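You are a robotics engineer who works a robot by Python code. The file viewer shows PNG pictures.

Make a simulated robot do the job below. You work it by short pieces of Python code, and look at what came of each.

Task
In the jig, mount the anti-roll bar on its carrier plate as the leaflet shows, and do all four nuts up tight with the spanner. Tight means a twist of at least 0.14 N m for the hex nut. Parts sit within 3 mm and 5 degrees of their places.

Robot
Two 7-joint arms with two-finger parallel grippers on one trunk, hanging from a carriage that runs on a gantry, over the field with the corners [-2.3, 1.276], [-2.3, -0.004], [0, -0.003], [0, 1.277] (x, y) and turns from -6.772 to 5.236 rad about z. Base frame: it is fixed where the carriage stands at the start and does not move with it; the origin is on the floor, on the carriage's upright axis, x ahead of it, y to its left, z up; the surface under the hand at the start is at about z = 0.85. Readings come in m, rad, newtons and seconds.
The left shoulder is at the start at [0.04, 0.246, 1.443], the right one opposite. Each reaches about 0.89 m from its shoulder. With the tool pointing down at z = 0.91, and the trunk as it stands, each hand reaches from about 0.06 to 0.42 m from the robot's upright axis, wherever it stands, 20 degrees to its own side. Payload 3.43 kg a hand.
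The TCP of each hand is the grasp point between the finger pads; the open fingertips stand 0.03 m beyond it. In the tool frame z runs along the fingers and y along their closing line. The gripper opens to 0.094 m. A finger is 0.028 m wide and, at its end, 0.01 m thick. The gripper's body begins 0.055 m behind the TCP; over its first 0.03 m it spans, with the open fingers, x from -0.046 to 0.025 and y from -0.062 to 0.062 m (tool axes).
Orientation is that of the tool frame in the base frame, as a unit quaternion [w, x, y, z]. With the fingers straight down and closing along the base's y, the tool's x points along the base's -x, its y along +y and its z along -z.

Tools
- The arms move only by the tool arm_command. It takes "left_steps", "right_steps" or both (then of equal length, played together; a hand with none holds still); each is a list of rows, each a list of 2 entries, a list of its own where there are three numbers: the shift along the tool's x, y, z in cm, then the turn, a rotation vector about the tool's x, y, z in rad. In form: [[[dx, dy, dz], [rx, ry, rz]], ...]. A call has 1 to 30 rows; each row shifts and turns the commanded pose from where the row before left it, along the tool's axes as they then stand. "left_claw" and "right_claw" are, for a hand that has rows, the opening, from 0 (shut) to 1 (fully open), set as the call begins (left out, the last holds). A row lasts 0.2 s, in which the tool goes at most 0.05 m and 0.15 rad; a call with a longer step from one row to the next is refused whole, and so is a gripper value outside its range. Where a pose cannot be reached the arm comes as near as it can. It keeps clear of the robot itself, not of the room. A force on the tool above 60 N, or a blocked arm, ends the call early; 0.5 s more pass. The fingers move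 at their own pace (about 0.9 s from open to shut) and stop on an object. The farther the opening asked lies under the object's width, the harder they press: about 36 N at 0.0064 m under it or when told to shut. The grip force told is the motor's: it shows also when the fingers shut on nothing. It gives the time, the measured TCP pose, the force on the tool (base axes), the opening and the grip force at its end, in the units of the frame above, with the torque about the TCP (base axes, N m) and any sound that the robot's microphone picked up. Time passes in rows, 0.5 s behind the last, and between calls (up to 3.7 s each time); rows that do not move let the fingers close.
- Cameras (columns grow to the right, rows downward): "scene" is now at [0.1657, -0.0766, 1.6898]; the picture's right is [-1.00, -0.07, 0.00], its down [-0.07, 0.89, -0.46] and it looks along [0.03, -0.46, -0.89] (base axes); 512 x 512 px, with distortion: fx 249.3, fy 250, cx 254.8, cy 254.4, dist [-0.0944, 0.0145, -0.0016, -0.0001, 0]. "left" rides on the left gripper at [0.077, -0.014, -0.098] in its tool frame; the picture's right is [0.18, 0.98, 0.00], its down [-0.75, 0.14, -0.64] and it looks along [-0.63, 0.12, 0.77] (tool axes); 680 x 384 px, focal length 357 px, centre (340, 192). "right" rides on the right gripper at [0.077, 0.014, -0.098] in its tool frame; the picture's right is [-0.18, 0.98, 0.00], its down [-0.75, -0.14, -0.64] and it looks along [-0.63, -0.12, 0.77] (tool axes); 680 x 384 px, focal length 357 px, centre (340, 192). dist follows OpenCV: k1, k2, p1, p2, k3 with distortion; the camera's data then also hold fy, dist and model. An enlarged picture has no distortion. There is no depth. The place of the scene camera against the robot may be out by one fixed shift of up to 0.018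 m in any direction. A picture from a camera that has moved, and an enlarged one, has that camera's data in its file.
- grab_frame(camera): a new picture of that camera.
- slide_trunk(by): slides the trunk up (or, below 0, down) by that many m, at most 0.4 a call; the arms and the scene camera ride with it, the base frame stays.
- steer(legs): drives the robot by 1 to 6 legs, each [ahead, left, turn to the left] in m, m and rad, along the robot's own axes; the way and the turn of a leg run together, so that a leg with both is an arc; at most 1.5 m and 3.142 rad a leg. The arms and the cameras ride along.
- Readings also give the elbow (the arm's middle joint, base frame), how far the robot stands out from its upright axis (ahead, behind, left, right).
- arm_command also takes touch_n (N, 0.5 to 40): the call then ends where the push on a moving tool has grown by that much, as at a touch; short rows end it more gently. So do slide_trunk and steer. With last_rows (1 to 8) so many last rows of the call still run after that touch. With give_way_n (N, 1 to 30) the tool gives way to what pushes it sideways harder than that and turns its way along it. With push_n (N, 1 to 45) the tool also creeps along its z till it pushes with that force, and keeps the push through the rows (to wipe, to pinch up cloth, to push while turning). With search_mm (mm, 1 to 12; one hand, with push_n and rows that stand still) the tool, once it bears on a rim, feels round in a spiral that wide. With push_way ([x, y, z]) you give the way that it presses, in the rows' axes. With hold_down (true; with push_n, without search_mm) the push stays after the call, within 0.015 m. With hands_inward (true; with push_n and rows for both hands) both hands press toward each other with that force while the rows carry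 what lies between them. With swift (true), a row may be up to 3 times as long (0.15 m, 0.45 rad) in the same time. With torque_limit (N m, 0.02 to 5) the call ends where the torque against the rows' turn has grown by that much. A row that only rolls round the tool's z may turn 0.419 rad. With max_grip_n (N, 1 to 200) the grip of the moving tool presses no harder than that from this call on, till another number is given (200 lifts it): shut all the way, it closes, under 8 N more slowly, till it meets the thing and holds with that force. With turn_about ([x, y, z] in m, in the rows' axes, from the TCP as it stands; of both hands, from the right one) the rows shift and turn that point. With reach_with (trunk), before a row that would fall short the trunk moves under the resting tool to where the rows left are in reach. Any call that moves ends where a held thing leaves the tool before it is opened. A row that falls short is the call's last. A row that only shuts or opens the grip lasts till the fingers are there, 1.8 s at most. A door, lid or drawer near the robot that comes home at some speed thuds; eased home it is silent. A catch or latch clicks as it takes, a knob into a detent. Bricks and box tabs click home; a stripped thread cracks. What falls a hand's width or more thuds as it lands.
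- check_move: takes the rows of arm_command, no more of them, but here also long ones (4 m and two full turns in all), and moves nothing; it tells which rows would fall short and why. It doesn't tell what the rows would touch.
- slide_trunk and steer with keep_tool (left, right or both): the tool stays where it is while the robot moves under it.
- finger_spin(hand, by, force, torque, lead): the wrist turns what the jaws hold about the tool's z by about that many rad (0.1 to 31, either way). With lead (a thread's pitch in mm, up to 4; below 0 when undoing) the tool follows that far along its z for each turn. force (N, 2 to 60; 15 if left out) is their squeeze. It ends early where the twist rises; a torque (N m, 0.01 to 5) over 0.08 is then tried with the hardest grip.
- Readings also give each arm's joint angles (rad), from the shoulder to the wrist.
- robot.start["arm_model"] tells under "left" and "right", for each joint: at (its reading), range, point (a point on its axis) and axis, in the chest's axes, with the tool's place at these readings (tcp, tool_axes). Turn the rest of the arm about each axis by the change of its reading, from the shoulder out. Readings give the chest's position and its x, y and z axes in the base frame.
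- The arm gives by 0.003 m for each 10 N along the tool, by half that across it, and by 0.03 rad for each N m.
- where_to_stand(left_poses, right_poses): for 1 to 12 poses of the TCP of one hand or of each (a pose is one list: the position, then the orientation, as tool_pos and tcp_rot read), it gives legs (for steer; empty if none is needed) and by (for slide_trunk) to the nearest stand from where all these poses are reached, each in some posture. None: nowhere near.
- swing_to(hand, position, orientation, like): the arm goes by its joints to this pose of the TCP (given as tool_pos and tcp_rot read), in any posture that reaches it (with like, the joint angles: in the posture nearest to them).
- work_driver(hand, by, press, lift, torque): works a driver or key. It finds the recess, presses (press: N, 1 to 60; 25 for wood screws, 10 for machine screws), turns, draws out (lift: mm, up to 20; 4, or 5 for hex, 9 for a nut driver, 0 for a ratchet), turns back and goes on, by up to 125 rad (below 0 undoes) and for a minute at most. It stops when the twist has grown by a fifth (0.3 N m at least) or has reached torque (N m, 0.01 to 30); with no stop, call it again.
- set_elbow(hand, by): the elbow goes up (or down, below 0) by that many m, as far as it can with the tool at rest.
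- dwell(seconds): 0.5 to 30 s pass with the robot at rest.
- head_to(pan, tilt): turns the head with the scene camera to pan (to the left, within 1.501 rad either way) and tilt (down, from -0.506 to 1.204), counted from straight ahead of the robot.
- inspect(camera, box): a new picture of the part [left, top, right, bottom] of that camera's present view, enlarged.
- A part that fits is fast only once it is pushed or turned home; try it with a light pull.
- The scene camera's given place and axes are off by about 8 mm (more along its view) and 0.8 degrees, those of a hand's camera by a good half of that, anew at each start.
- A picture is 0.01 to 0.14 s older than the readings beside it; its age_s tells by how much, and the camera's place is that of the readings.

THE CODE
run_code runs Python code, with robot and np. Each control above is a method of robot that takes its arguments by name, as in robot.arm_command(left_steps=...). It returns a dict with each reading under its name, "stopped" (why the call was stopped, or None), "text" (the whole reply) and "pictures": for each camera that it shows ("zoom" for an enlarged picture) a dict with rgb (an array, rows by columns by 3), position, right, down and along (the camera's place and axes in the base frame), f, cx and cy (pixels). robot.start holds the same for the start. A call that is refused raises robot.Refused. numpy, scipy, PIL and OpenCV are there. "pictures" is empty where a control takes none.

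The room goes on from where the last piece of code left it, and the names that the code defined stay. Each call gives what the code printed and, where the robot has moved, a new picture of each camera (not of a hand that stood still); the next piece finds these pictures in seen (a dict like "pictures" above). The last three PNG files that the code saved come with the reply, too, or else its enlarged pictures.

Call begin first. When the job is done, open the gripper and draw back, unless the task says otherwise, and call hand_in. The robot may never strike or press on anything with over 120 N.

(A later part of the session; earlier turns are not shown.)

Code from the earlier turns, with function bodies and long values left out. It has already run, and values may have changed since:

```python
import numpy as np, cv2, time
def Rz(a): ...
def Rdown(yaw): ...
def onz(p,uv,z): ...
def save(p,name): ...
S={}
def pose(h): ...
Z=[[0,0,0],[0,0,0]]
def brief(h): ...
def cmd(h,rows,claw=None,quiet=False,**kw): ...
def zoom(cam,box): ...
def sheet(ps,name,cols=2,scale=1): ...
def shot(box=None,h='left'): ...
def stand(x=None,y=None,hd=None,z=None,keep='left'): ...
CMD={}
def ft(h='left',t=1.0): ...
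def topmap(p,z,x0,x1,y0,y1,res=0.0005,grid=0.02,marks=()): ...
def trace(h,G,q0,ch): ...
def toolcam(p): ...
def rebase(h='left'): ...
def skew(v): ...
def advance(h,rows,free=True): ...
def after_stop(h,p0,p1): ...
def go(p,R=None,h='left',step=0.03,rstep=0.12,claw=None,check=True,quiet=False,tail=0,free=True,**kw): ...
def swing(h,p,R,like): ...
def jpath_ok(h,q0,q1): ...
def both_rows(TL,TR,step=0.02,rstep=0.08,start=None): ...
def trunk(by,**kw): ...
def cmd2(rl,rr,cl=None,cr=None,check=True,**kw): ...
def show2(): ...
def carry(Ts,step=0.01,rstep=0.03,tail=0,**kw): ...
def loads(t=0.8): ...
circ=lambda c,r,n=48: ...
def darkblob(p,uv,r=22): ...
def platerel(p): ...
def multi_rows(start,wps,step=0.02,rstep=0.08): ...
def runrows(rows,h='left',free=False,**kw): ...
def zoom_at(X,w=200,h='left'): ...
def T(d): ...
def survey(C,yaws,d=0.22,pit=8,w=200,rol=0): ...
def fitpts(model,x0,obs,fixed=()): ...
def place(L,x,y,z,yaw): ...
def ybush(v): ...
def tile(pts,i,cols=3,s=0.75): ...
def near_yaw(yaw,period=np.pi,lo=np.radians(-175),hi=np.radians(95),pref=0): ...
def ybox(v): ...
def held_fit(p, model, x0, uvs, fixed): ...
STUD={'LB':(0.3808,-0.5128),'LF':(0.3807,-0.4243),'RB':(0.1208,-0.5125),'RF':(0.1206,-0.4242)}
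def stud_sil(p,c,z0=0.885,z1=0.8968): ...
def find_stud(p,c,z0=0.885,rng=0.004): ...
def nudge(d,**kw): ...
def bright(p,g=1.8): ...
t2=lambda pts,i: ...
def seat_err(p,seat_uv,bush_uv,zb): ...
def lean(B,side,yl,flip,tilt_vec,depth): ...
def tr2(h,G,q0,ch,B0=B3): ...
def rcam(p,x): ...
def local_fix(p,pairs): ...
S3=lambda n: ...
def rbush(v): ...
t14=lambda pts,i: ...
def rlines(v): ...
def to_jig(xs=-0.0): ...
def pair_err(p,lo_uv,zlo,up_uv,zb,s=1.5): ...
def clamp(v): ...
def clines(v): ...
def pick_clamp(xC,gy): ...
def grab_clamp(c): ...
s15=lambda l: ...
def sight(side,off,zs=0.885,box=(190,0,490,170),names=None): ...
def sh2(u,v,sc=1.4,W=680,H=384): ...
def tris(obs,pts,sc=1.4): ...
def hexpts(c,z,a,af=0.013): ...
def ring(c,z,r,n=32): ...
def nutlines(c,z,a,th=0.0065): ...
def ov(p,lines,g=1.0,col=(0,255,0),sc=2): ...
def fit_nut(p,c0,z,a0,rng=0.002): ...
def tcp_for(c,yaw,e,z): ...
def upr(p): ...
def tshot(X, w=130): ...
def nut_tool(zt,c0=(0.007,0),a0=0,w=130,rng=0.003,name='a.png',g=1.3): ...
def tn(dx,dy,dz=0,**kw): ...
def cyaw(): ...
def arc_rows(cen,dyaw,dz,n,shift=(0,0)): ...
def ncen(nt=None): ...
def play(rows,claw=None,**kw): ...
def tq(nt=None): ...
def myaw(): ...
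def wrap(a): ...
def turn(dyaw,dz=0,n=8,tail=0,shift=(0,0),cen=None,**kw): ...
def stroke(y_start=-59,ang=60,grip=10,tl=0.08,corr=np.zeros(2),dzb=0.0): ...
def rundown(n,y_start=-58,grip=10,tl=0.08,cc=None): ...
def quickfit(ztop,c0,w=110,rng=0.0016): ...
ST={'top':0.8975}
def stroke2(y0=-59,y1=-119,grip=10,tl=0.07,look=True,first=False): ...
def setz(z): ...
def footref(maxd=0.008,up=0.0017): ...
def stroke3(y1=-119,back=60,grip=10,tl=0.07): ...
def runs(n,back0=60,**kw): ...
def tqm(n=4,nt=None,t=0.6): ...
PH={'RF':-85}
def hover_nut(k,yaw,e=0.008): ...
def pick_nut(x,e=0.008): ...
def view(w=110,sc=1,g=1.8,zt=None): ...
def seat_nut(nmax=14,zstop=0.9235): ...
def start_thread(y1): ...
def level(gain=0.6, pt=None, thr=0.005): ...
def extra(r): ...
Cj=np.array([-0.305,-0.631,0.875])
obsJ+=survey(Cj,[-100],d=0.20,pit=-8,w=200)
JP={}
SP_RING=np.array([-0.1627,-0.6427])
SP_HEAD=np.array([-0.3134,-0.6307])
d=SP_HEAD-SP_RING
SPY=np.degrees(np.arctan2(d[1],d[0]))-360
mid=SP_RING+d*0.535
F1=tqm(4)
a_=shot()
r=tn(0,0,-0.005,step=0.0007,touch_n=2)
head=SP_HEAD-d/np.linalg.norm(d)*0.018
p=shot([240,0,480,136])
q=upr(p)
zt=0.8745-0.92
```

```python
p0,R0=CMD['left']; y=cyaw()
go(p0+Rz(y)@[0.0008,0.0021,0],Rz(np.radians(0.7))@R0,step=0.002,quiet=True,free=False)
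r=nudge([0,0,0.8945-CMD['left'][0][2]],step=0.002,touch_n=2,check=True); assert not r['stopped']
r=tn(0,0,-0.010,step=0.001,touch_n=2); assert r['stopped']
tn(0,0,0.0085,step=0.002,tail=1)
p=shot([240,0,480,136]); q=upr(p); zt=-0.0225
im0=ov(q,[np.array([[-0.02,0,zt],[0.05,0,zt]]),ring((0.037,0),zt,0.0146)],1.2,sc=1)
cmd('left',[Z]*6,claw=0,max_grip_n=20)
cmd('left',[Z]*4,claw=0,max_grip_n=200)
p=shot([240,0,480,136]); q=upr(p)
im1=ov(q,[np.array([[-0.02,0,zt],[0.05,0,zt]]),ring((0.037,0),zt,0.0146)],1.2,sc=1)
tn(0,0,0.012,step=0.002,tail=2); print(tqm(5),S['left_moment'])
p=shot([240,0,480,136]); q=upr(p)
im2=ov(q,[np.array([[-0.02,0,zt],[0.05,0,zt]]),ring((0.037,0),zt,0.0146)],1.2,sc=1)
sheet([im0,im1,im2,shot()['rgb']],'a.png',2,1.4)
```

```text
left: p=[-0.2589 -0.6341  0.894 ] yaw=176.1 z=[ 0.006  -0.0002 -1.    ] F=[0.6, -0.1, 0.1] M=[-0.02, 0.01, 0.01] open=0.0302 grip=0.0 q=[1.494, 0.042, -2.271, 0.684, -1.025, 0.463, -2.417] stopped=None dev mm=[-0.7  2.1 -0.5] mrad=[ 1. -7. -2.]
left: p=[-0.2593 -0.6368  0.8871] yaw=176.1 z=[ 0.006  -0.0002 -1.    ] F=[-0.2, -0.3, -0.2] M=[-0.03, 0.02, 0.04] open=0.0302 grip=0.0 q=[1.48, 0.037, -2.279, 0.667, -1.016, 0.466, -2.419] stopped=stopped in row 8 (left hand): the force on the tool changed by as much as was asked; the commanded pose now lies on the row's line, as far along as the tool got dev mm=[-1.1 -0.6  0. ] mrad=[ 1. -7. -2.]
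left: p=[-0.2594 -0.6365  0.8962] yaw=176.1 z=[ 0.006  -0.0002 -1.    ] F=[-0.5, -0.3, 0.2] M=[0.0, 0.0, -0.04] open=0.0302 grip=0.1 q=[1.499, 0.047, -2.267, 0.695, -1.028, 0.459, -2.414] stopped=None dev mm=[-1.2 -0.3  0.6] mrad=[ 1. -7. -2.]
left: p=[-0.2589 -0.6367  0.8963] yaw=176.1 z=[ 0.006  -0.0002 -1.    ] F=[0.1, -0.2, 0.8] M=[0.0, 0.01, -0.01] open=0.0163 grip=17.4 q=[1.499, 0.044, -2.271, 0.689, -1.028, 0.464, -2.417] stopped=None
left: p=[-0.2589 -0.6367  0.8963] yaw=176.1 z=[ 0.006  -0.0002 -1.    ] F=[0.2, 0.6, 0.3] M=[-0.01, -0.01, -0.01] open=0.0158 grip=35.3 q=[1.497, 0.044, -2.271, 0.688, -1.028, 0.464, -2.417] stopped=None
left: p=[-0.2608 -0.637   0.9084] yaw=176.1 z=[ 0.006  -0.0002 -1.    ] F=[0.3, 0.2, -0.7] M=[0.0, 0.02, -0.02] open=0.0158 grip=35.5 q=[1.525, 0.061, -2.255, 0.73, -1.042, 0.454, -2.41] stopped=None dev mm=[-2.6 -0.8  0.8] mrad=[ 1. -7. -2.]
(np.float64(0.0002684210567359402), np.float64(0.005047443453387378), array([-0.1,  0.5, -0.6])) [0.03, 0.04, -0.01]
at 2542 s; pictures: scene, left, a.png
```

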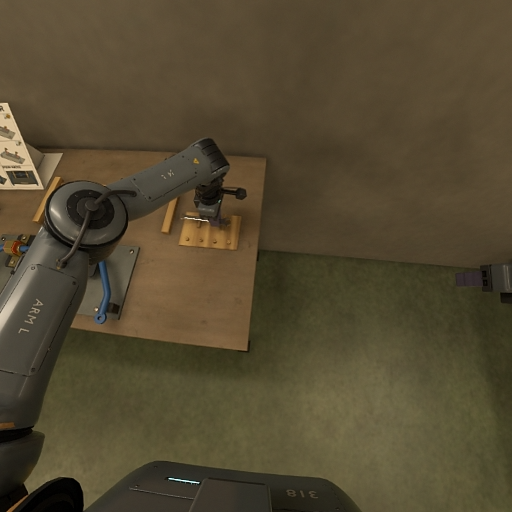

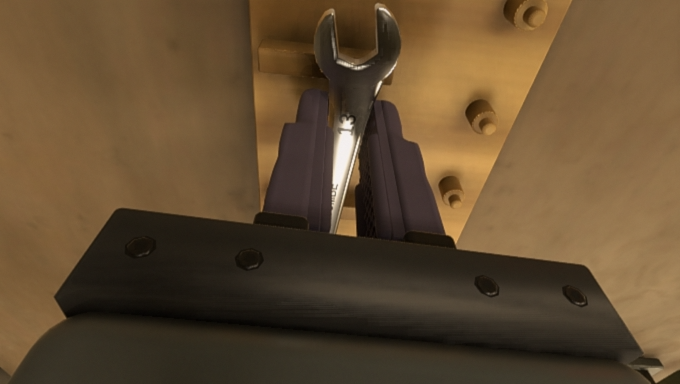

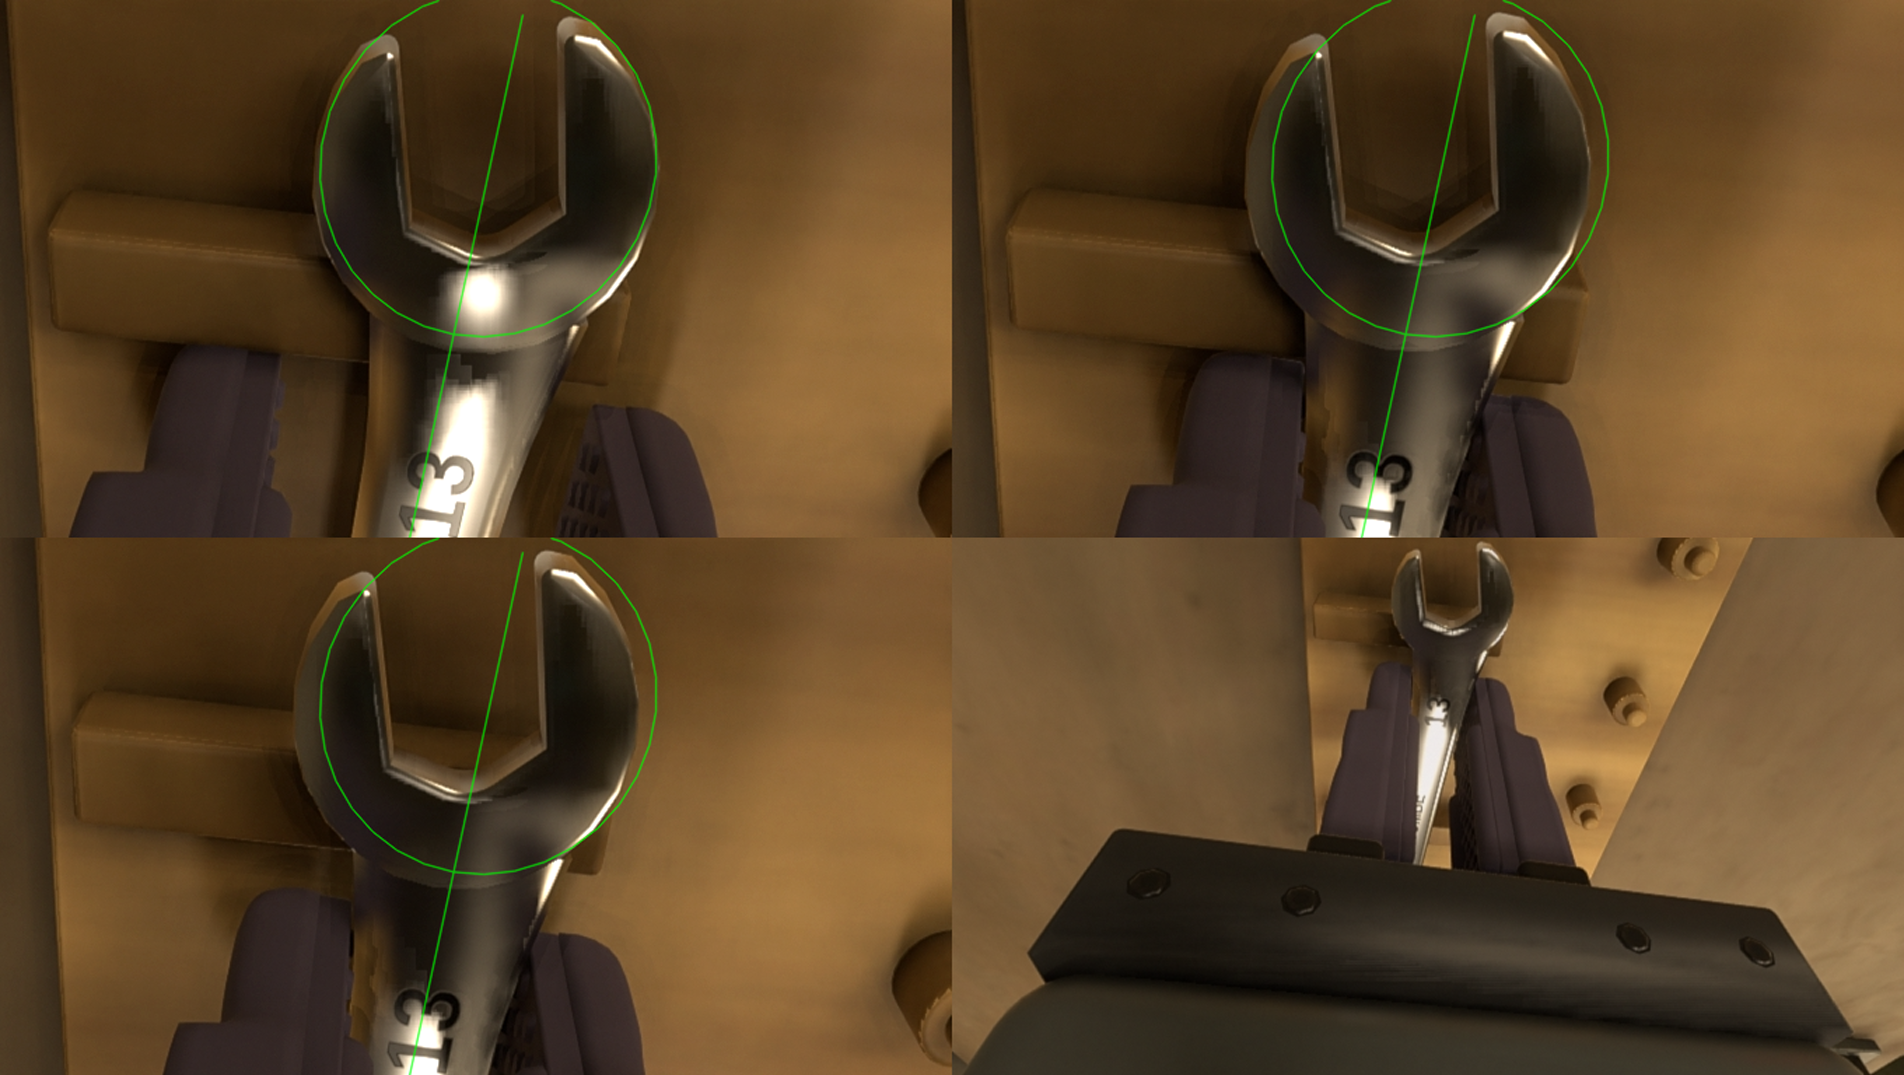

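```python
ZJ=-0.0218
J={k:onz(q,sh2(*uv)[1],ZJ) for k,uv in dict(tA=(367,592),tB=(549,570),cA=(388,768),cB=(546,749),ap=(468,798)).items()}
for k in J: print(k,(J[k]*1000).round(2))
ax=(J['tA']-J['cA']+J['tB']-J['cB'])[:2]; JA=np.arctan2(ax[1],ax[0]); print(np.degrees(JA),np.linalg.norm(J['cA']-J['cB']))
u=np.array([np.cos(JA),np.sin(JA)]); JC=((J['cA']+J['cB'])/2)[:2]+u*0.0052; print(JC)
JREF=q
SPGRIP=(CMD['left'][0].copy(),CMD['left'][1].copy())
tn(0,0,0.06,step=0.01,quiet=True)
go([-0.26,-0.60,1.02],step=0.015,quiet=True)
go([-0.25,-0.46,1.03],Rdown(np.radians(-100)),step=0.015,rstep=0.06,tail=1)
p=shot([240,0,480,136]); save(ov(upr(p),[np.array([J['tA'],J['cA'],J['ap'],J['cB'],J['tB']])],1.3),'a.png')
```

```text
tA [ 44.95  11.92 -21.8 ]
tB [ 49.23  -2.37 -21.8 ]
cA [ 31.08   7.72 -21.8 ]
cB [ 35.21  -5.65 -21.8 ]
ap [ 29.72   0.18 -21.8 ]
15.0145841272641 0.014001321974647957
[0.0382 0.0024]
left: p=[-0.2508 -0.4593  1.0299] yaw=-100.2 z=[-0.0015 -0.0013 -1.    ] F=[0.1, 0.2, -0.1] M=[-0.03, -0.03, 0.01] open=0.0158 grip=36.0 q=[1.817, 0.579, -1.976, 1.876, -1.253, 0.113, -0.485] stopped=None dev mm=[-0.5  0.4 -0. ] mrad=[-1.  1. -3.]
at 2550 s; pictures: scene, left, a.png
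```

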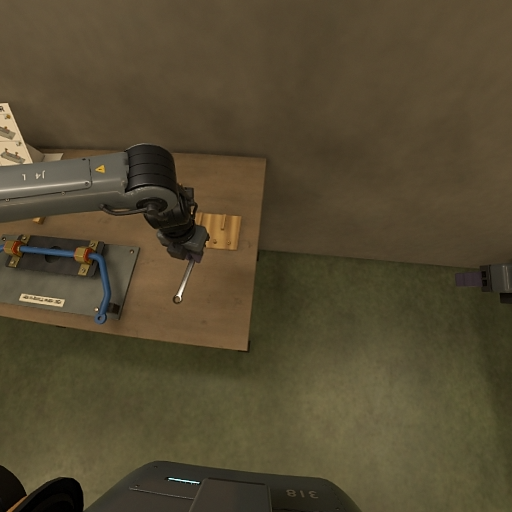

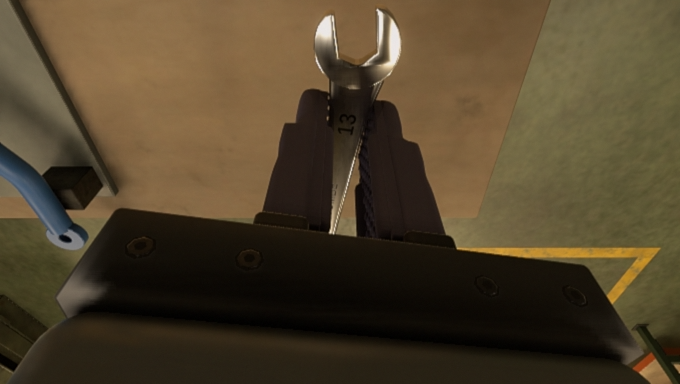

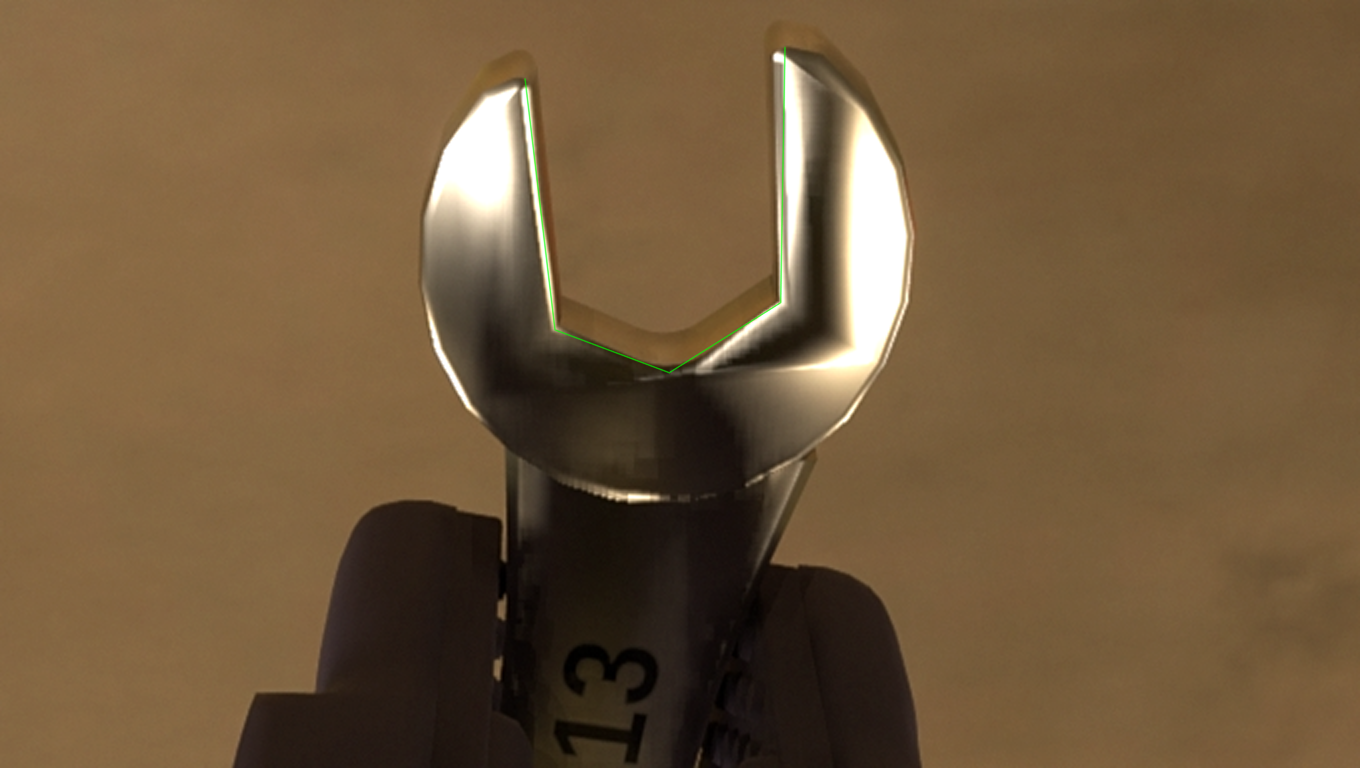

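```python
JA=np.radians(16.5); JC=np.array([0.0381,0.0025])
to_jig(-0.05)
def tcp_jaw(c,yaw,z,off=(0,0)):
    v=Rz(np.radians(yaw))@[JC[0]+off[0],JC[1]+off[1],0]; return np.array([c[0]-v[0],c[1]-v[1],z])
def read_nut(k,yaw,side=-1):
    c=STUD[k]; off=(-0.012,side*0.034)
    go(tcp_jaw(c,yaw,1.0,off),Rdown(np.radians(yaw)),step=0.02,rstep=0.06,quiet=True)
    go(tcp_jaw(c,yaw,0.968,off),step=0.01,tail=1)
    p=zoom_at([c[0],c[1],0.895],110); x,s_=fit_nut(p,c,0.8952,np.radians(PH[k]),0.003)
    print(k,x[:2].round(4),np.degrees(x[2]).round(1),round(s_,2)); PH[k]=np.degrees(x[2])
    return x,ov(p,nutlines(x[:2],0.8952,x[2]),1.6,sc=1)
x,im=read_nut('RF',-101.5); save(im,'a.png')
```

```text
stand [-0.0411, 0.0034, -1.566] [-0.0401, -0.0009, 1.3094]
left: p=[ 0.155  -0.4058  0.9693] yaw=-101.5 z=[-0.0028  0.0003 -1.    ] F=[0.6, 0.2, -0.9] M=[-0.01, 0.05, 0.0] open=0.0158 grip=35.7 q=[1.74, 0.698, -2.039, 2.044, -1.19, -0.04, -0.473] stopped=None dev mm=[-1.1 -0.6  0.9] mrad=[ 0.  0. -1.]
RF [ 0.1202 -0.4252] -86.7 1.98
at 2556 s; pictures: scene, right, left, a.png
```

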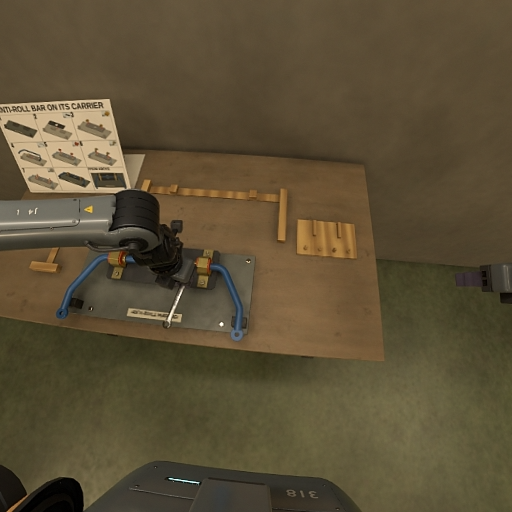

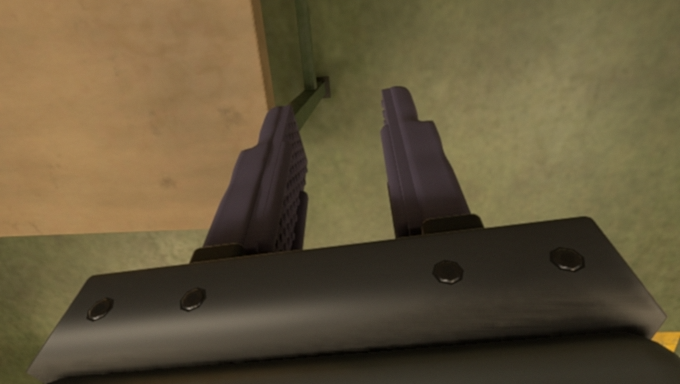

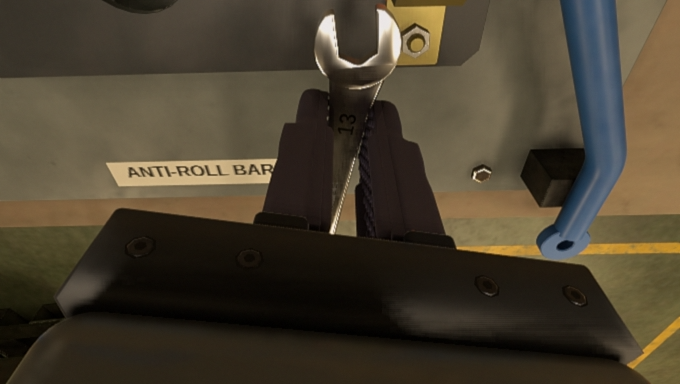

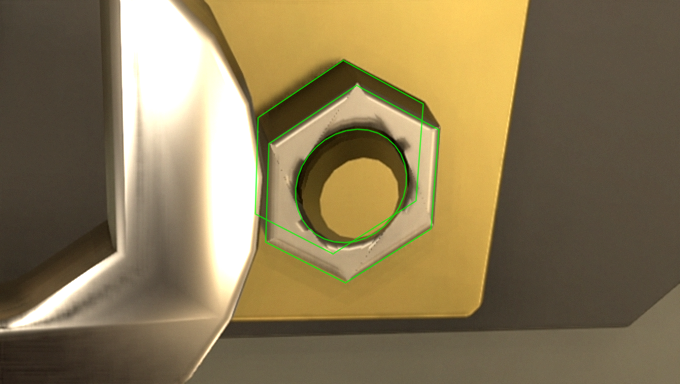

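```python
def jview(w=150,g=1.6,sc=2,fit=True,ztop=0.8952,zt=None):
    p=tshot([JC[0]+0.001,JC[1],-0.026],w); q=upr(p); z=(CMD['left'][0][2] if zt is None else zt); zn=ztop-z
    x=None; L=[]
    if fit:
        x,s_=fit_nut(q,JC,zn,JA,0.0024); u=np.array([np.cos(JA),np.sin(JA)]); n=np.array([-u[1],u[0]]); d=x[:2]-JC
        print('nut vs jaw: along %.2f across %.2f mm, angle %.1f, score %.2f'%(d@u*1000,d@n*1000,np.degrees(x[2]-JA),s_)); L=[hexpts(x[:2],zn,x[2])]
    ST['jq']=q
    return x,ov(q,L,g,sc=sc)
def jn(al,ac,dz=0,**kw):
    u=np.array([np.cos(JA),np.sin(JA)]); n=np.array([-u[1],u[0]]); d=u*al+n*ac; return tn(d[0],d[1],dz,**kw)
yaw=PH['RF']-np.degrees(JA)
go(tcp_jaw(STUD['RF'],yaw,0.968),Rdown(np.radians(yaw)),step=0.01,quiet=True)
r=go(tcp_jaw(STUD['RF'],yaw,0.931),step=0.004,touch_n=2,tail=1)
x,im=jview(); save(im,'a.png')
```

```text
left: p=[ 0.1263 -0.3858  0.9306] yaw=-103.2 z=[-0.0044 -0.0009 -1.    ] F=[0.3, -0.3, -0.1] M=[-0.02, 0.06, 0.0] open=0.0158 grip=35.8 q=[1.651, 0.607, -2.066, 2.035, -1.133, -0.136, -0.426] stopped=None dev mm=[-0.4  0.6 -0.3] mrad=[-1.  3. -0.]
nut vs jaw: along 1.48 across 0.08 mm, angle 1.7, score 2.29
at 2559 s; pictures: scene, left, a.png
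```

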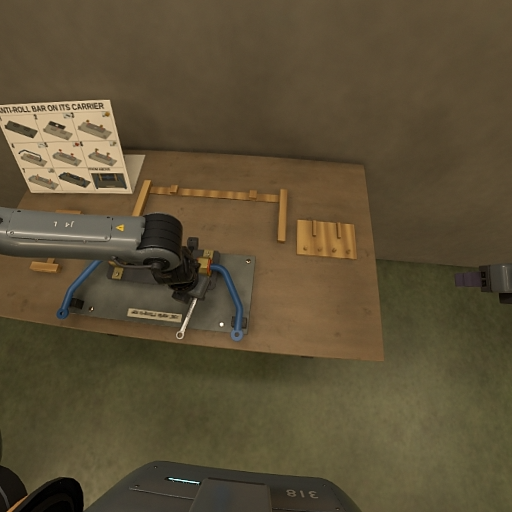

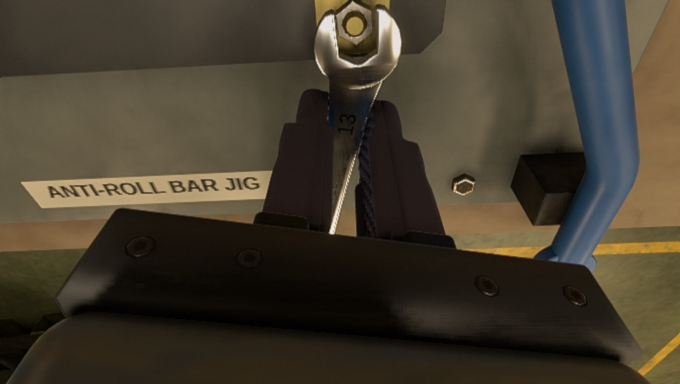

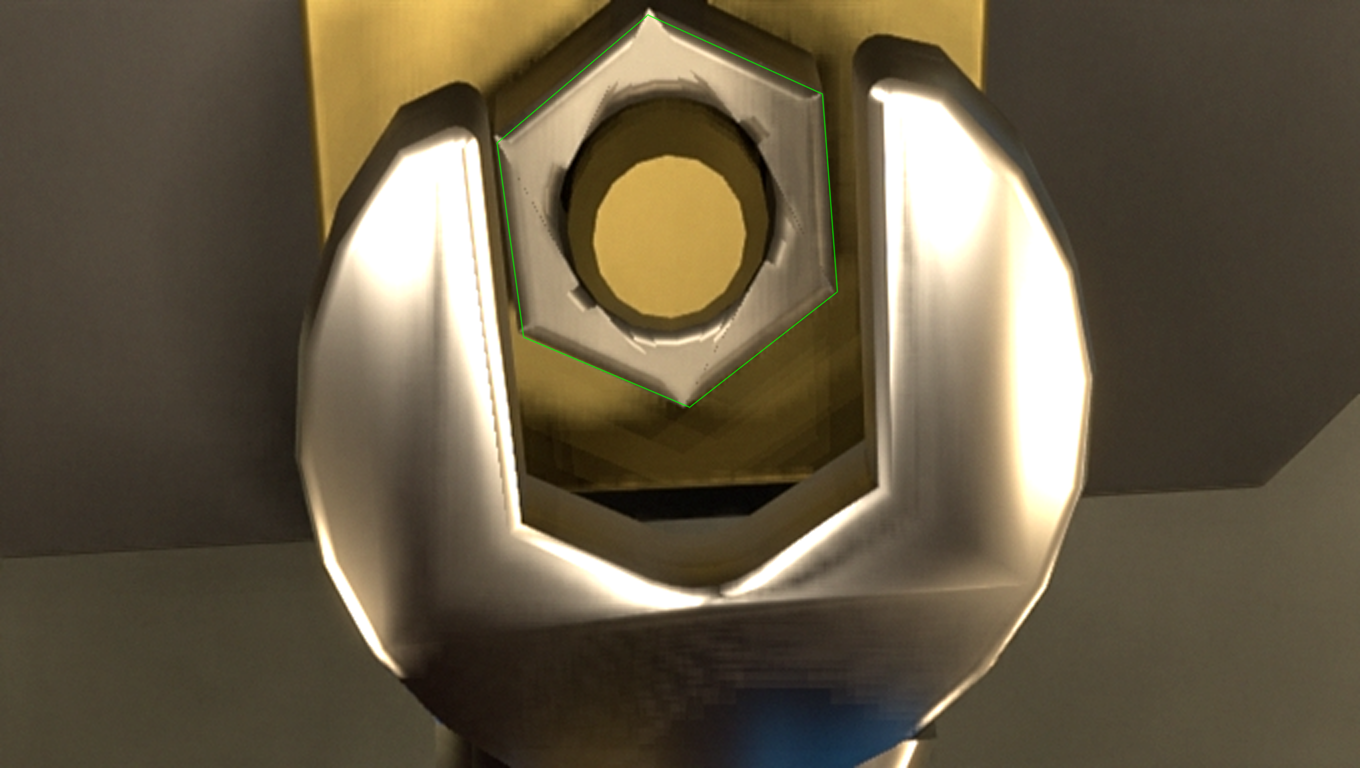

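```python
NT=JC.copy()
turn(np.radians(1.4),0,2); jn(0.001,0,quiet=True)
ims=[]
for dz in (-0.004,-0.0025):
    r=tn(0,0,dz,step=0.001,touch_n=1.5,tail=1); x,im=jview(sc=1); ims.append(im)
    if r['stopped']: break
sheet(ims,'a.png',2,1.4)
```

```text
left: p=[ 0.1239 -0.3861  0.9265] yaw=-101.8 z=[-0.0047 -0.0038 -1.    ] F=[-0.4, -0.1, -0.9] M=[-0.01, -0.01, 0.0] open=0.0158 grip=35.9 q=[1.641, 0.602, -2.063, 2.028, -1.131, -0.143, -0.403] stopped=None dev mm=[-2.   1.1 -0.4] mrad=[-3.  3.  1.]
nut vs jaw: along 1.27 across 0.93 mm, angle -1.1, score 2.34
left: p=[ 0.125  -0.3866  0.9235] yaw=-101.8 z=[-0.0047 -0.0038 -1.    ] F=[-0.5, 0.7, -1.0] M=[-0.03, -0.02, 0.02] open=0.0158 grip=35.7 q=[1.635, 0.6, -2.066, 2.019, -1.127, -0.147, -0.408] stopped=None dev mm=[-0.9  0.6 -0.9] mrad=[-3.  3.  1.]
nut vs jaw: along -0.01 across 0.68 mm, angle 0.0, score 2.60
at 2563 s; pictures: scene, left, a.png
```

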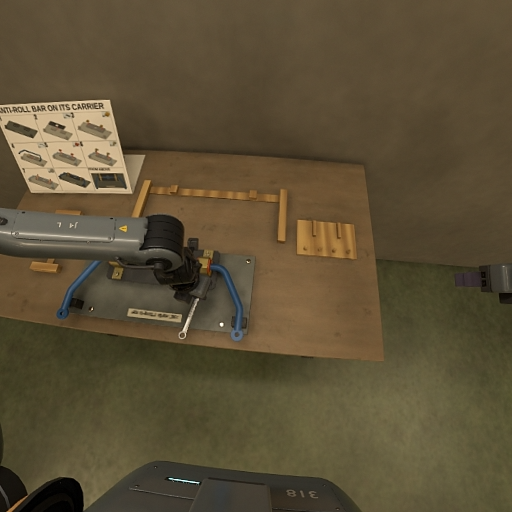

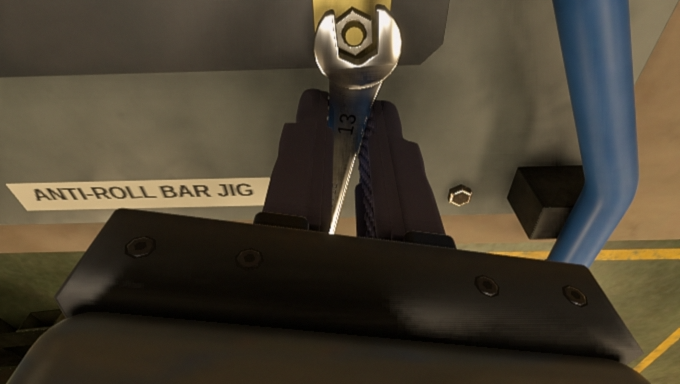

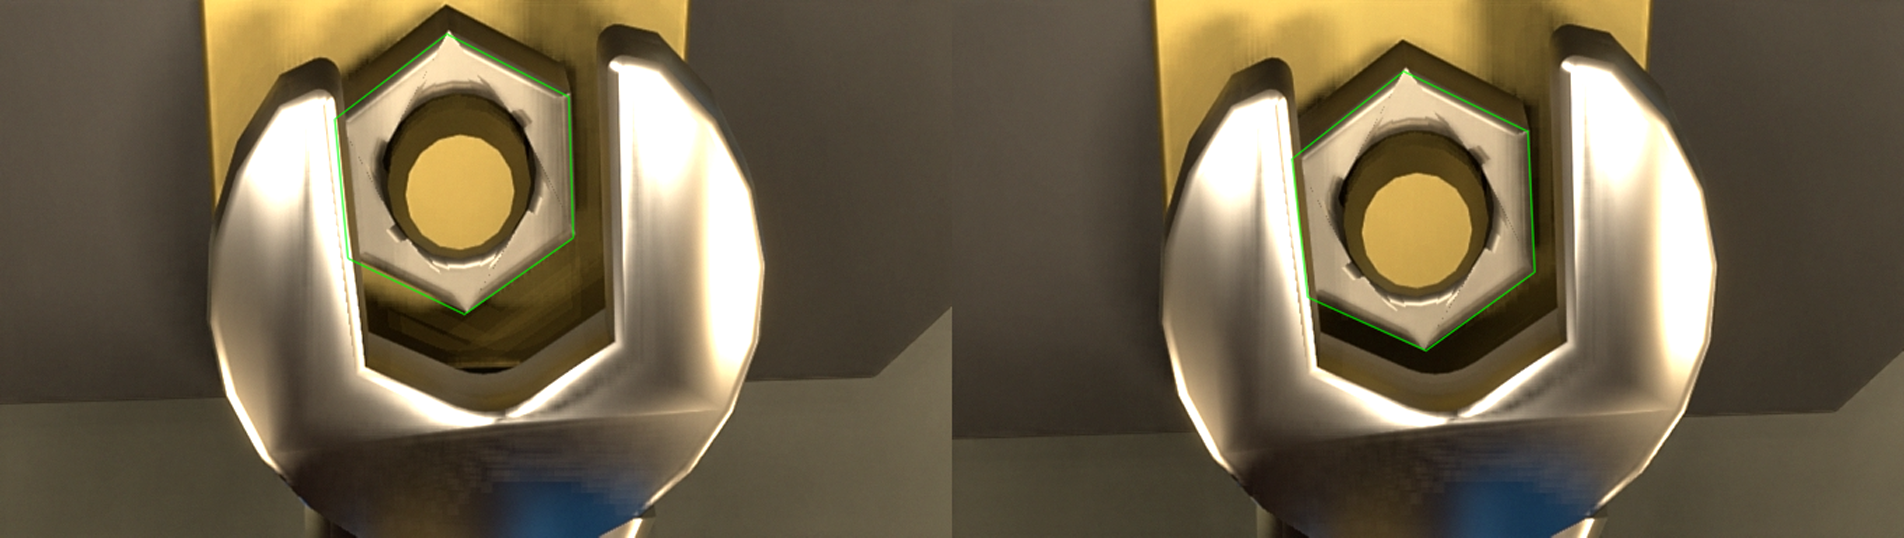

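```python
jn(-0.0003,0.0006,quiet=True,tail=1)
ims=[]; x,im=jview(sc=1); ims.append(im)
def lower_jaw(zend=0.9185):
    ims=[]
    while CMD['left'][0][2]>zend+0.0002:
        r=tn(0,0,max(-0.0015,zend-CMD['left'][0][2]),step=0.0005,touch_n=2,tail=1,quiet=True); F,M=ft(t=0.6)
        print(CMD['left'][0][2].round(4),pose('left')[0][2],F,M,'STOP' if r['stopped'] else '',end=' ')
        x,im=jview(sc=1); ims.append(im)
        if r['stopped'] or F[2]>1.2: break
    return ims
ims+=lower_jaw()
sheet(ims[:1]+ims[-3:],'a.png',2,1.4)
```

```text
nut vs jaw: along 0.43 across 0.76 mm, angle -1.7, score 2.54
0.9229 0.9218 [ 0.1 -0.4 -0.9] [-0.04  0.    0.  ]  nut vs jaw: along 0.67 across 0.17 mm, angle -1.1, score 2.51
0.9214 0.9207 [ 0.4  0.4 -0.5] [-0.02 -0.03  0.  ]  nut vs jaw: along 0.69 across 0.21 mm, angle -1.1, score 2.64
0.9199 0.9188 [ 0.6  0.7 -1. ] [-0.05 -0.02 -0.02]  nut vs jaw: along 1.73 across 0.22 mm, angle -1.1, score 2.50
0.9185 0.9181 [-0.3  0.2 -0.5] [-0.02 -0.01  0.02]  nut vs jaw: along 0.72 across 0.15 mm, angle -1.1, score 2.73
at 2570 s; pictures: scene, left, a.png
```

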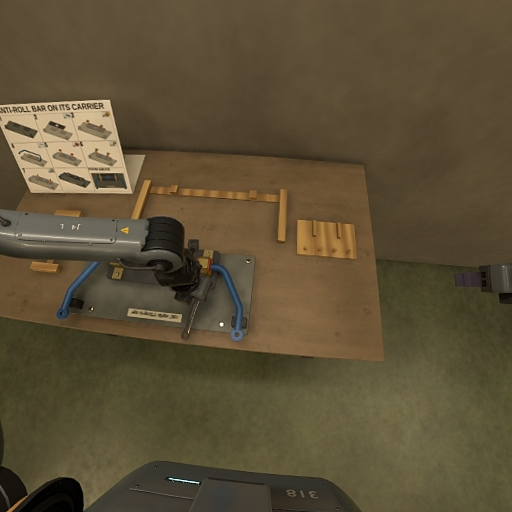

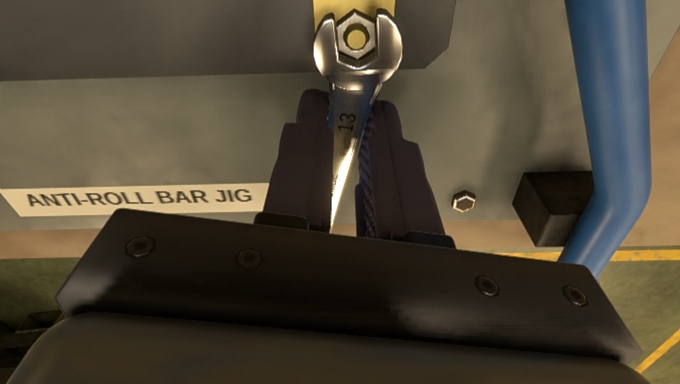

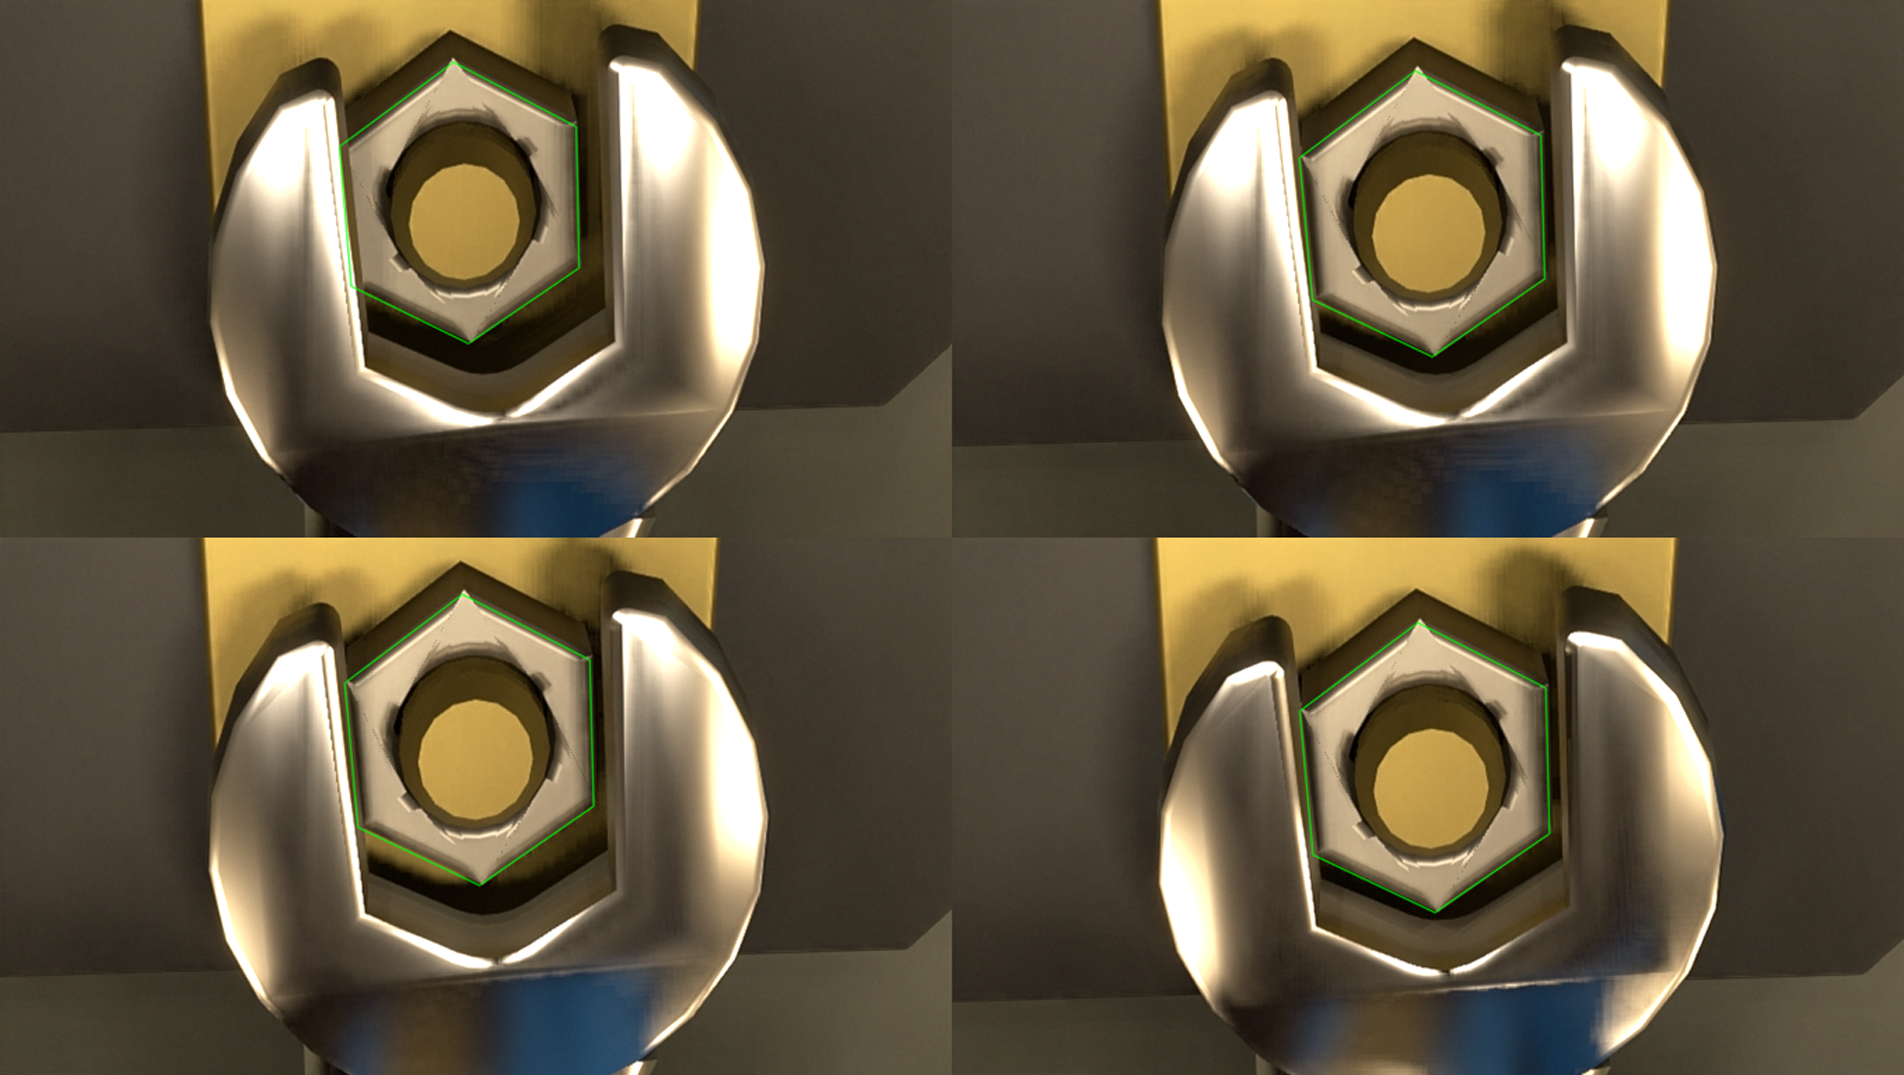

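```python
tn(0,0,0.012,step=0.002,quiet=True); tn(0,0,0.09,step=0.012,quiet=True)
p=shot([240,0,480,136]); a_=ov(upr(p),[np.array([J['tA'],J['cA'],J['ap'],J['cB'],J['tB']])],1.3,sc=1)
go([0.13,-0.45,1.04],step=0.012,quiet=True)
stand(x=-0.42,y=0,hd=-90,z=1.31,keep=None); rebase('left'); rebase('right')
go([SPGRIP[0][0],SPGRIP[0][1]+0.02,1.01],SPGRIP[1],step=0.015,rstep=0.06,quiet=True)
go([SPGRIP[0][0],SPGRIP[0][1],0.935],SPGRIP[1],step=0.01,tail=1)
print(SPGRIP[0])
sheet([a_,shot()['rgb']],'a.png',2,1.4)
z1=zoom('scene',[160,180,270,260]); save(z1['rgb'],'b.png')
```

```text
stand [-0.4205, 0.0012, -1.573] [-0.4199, -0.0002, 1.3123]
left: p=[-0.2576 -0.6365  0.9342] yaw=176.4 z=[ 0.  0. -1.] F=[0.0, 0.1, -0.1] M=[-0.01, 0.0, 0.0] open=0.0157 grip=36.4 q=[1.62, 0.119, -2.251, 0.853, -1.059, 0.464, -2.367] stopped=None dev mm=[ 0.3 -0.2 -0.5] mrad=[ 0. -1.  3.]
[-0.2582 -0.6362  0.9076]
at 2585 s; pictures: scene, right, left, a.png, b.png
```

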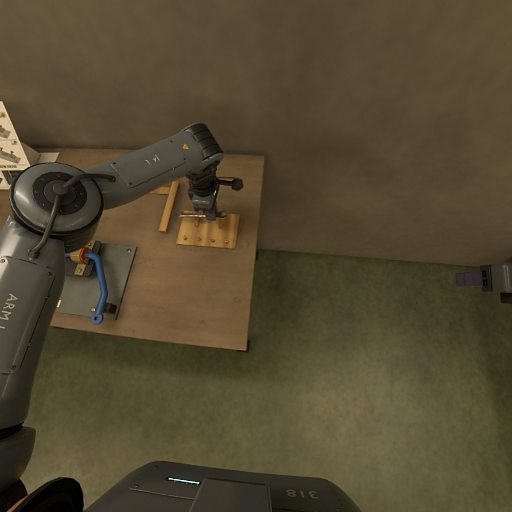

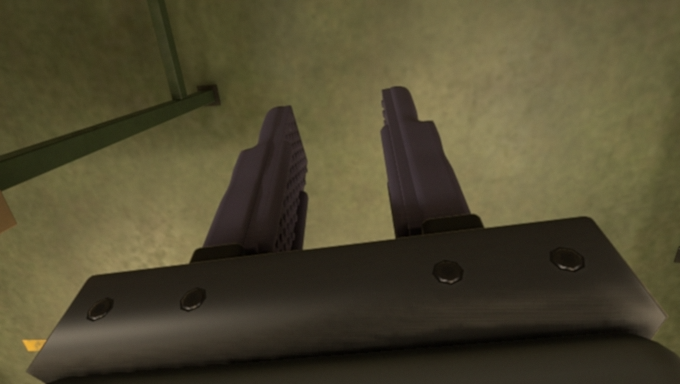

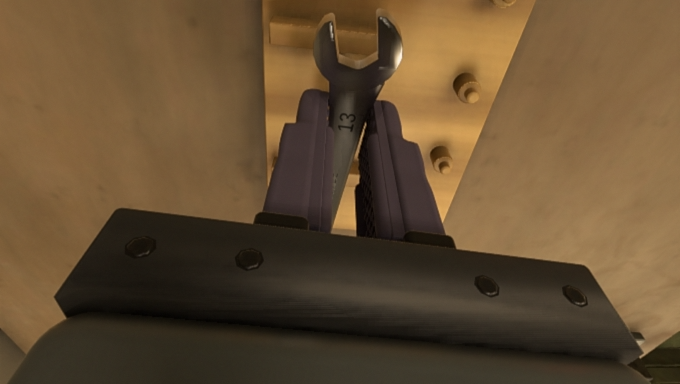

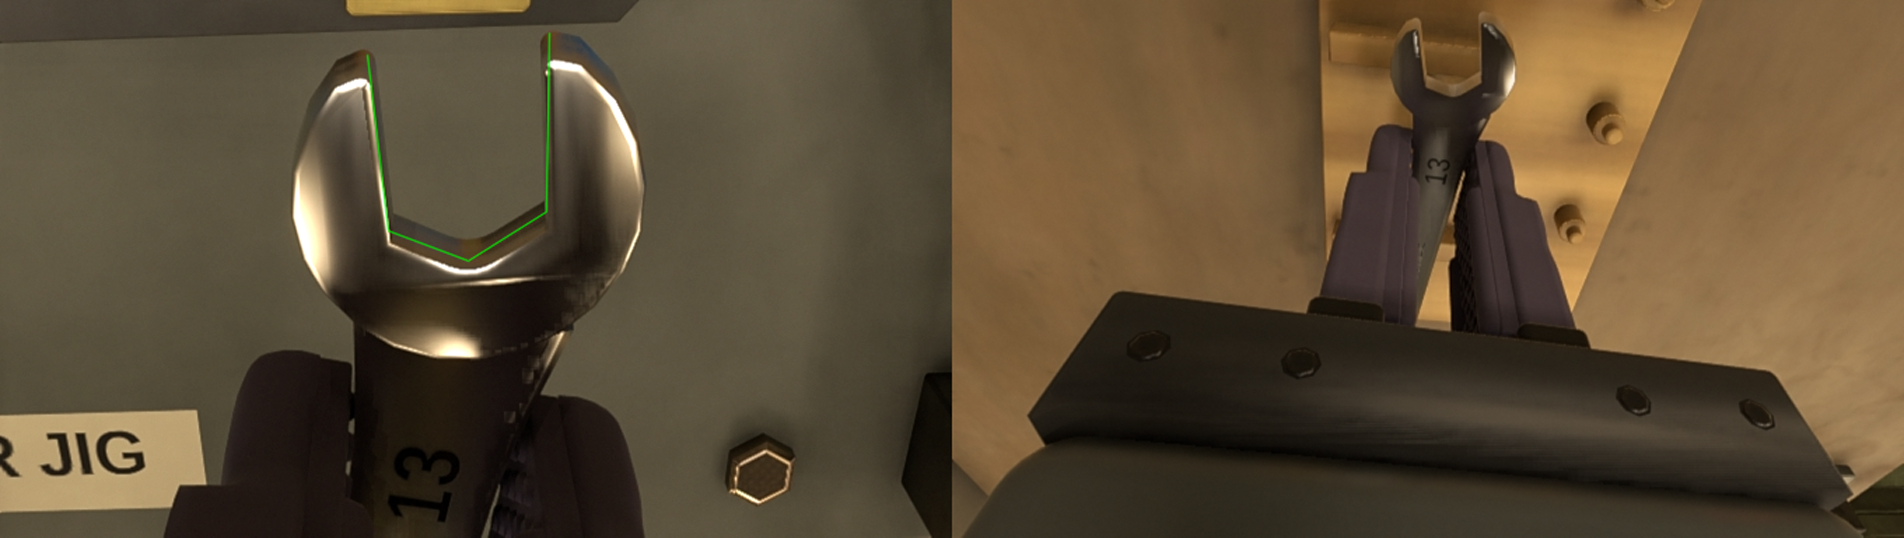

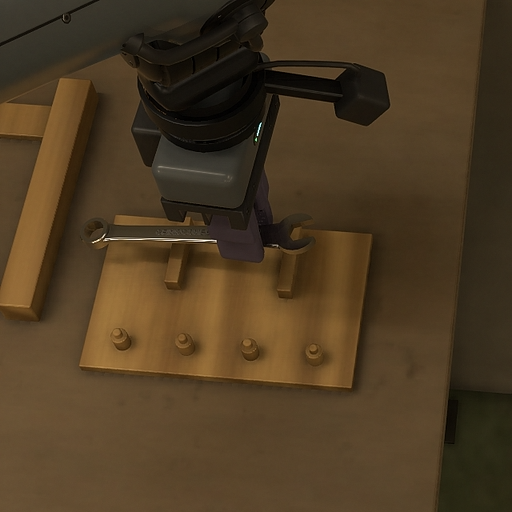

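```python
r=go([SPGRIP[0][0]+0.001,SPGRIP[0][1],0.9076],step=0.003,touch_n=2.5,tail=1)
p=shot([240,0,480,136])
sheet([np.clip(JREF['rgb']*1.3,0,255).astype(np.uint8),np.clip(p['rgb']*1.3,0,255).astype(np.uint8)],'a.png',2,1.4)
```

```text
left: p=[-0.2572 -0.6349  0.9071] yaw=176.4 z=[ 0.002  -0.0001 -1.    ] F=[-0.1, -0.4, -1.7] M=[0.03, -0.01, -0.02] open=0.0157 grip=35.8 q=[1.566, 0.096, -2.274, 0.799, -1.023, 0.464, -2.372] stopped=None dev mm=[-0.1  0.9 -0.3] mrad=[-0. -2.  2.]
at 2588 s; pictures: scene, left, a.png
```

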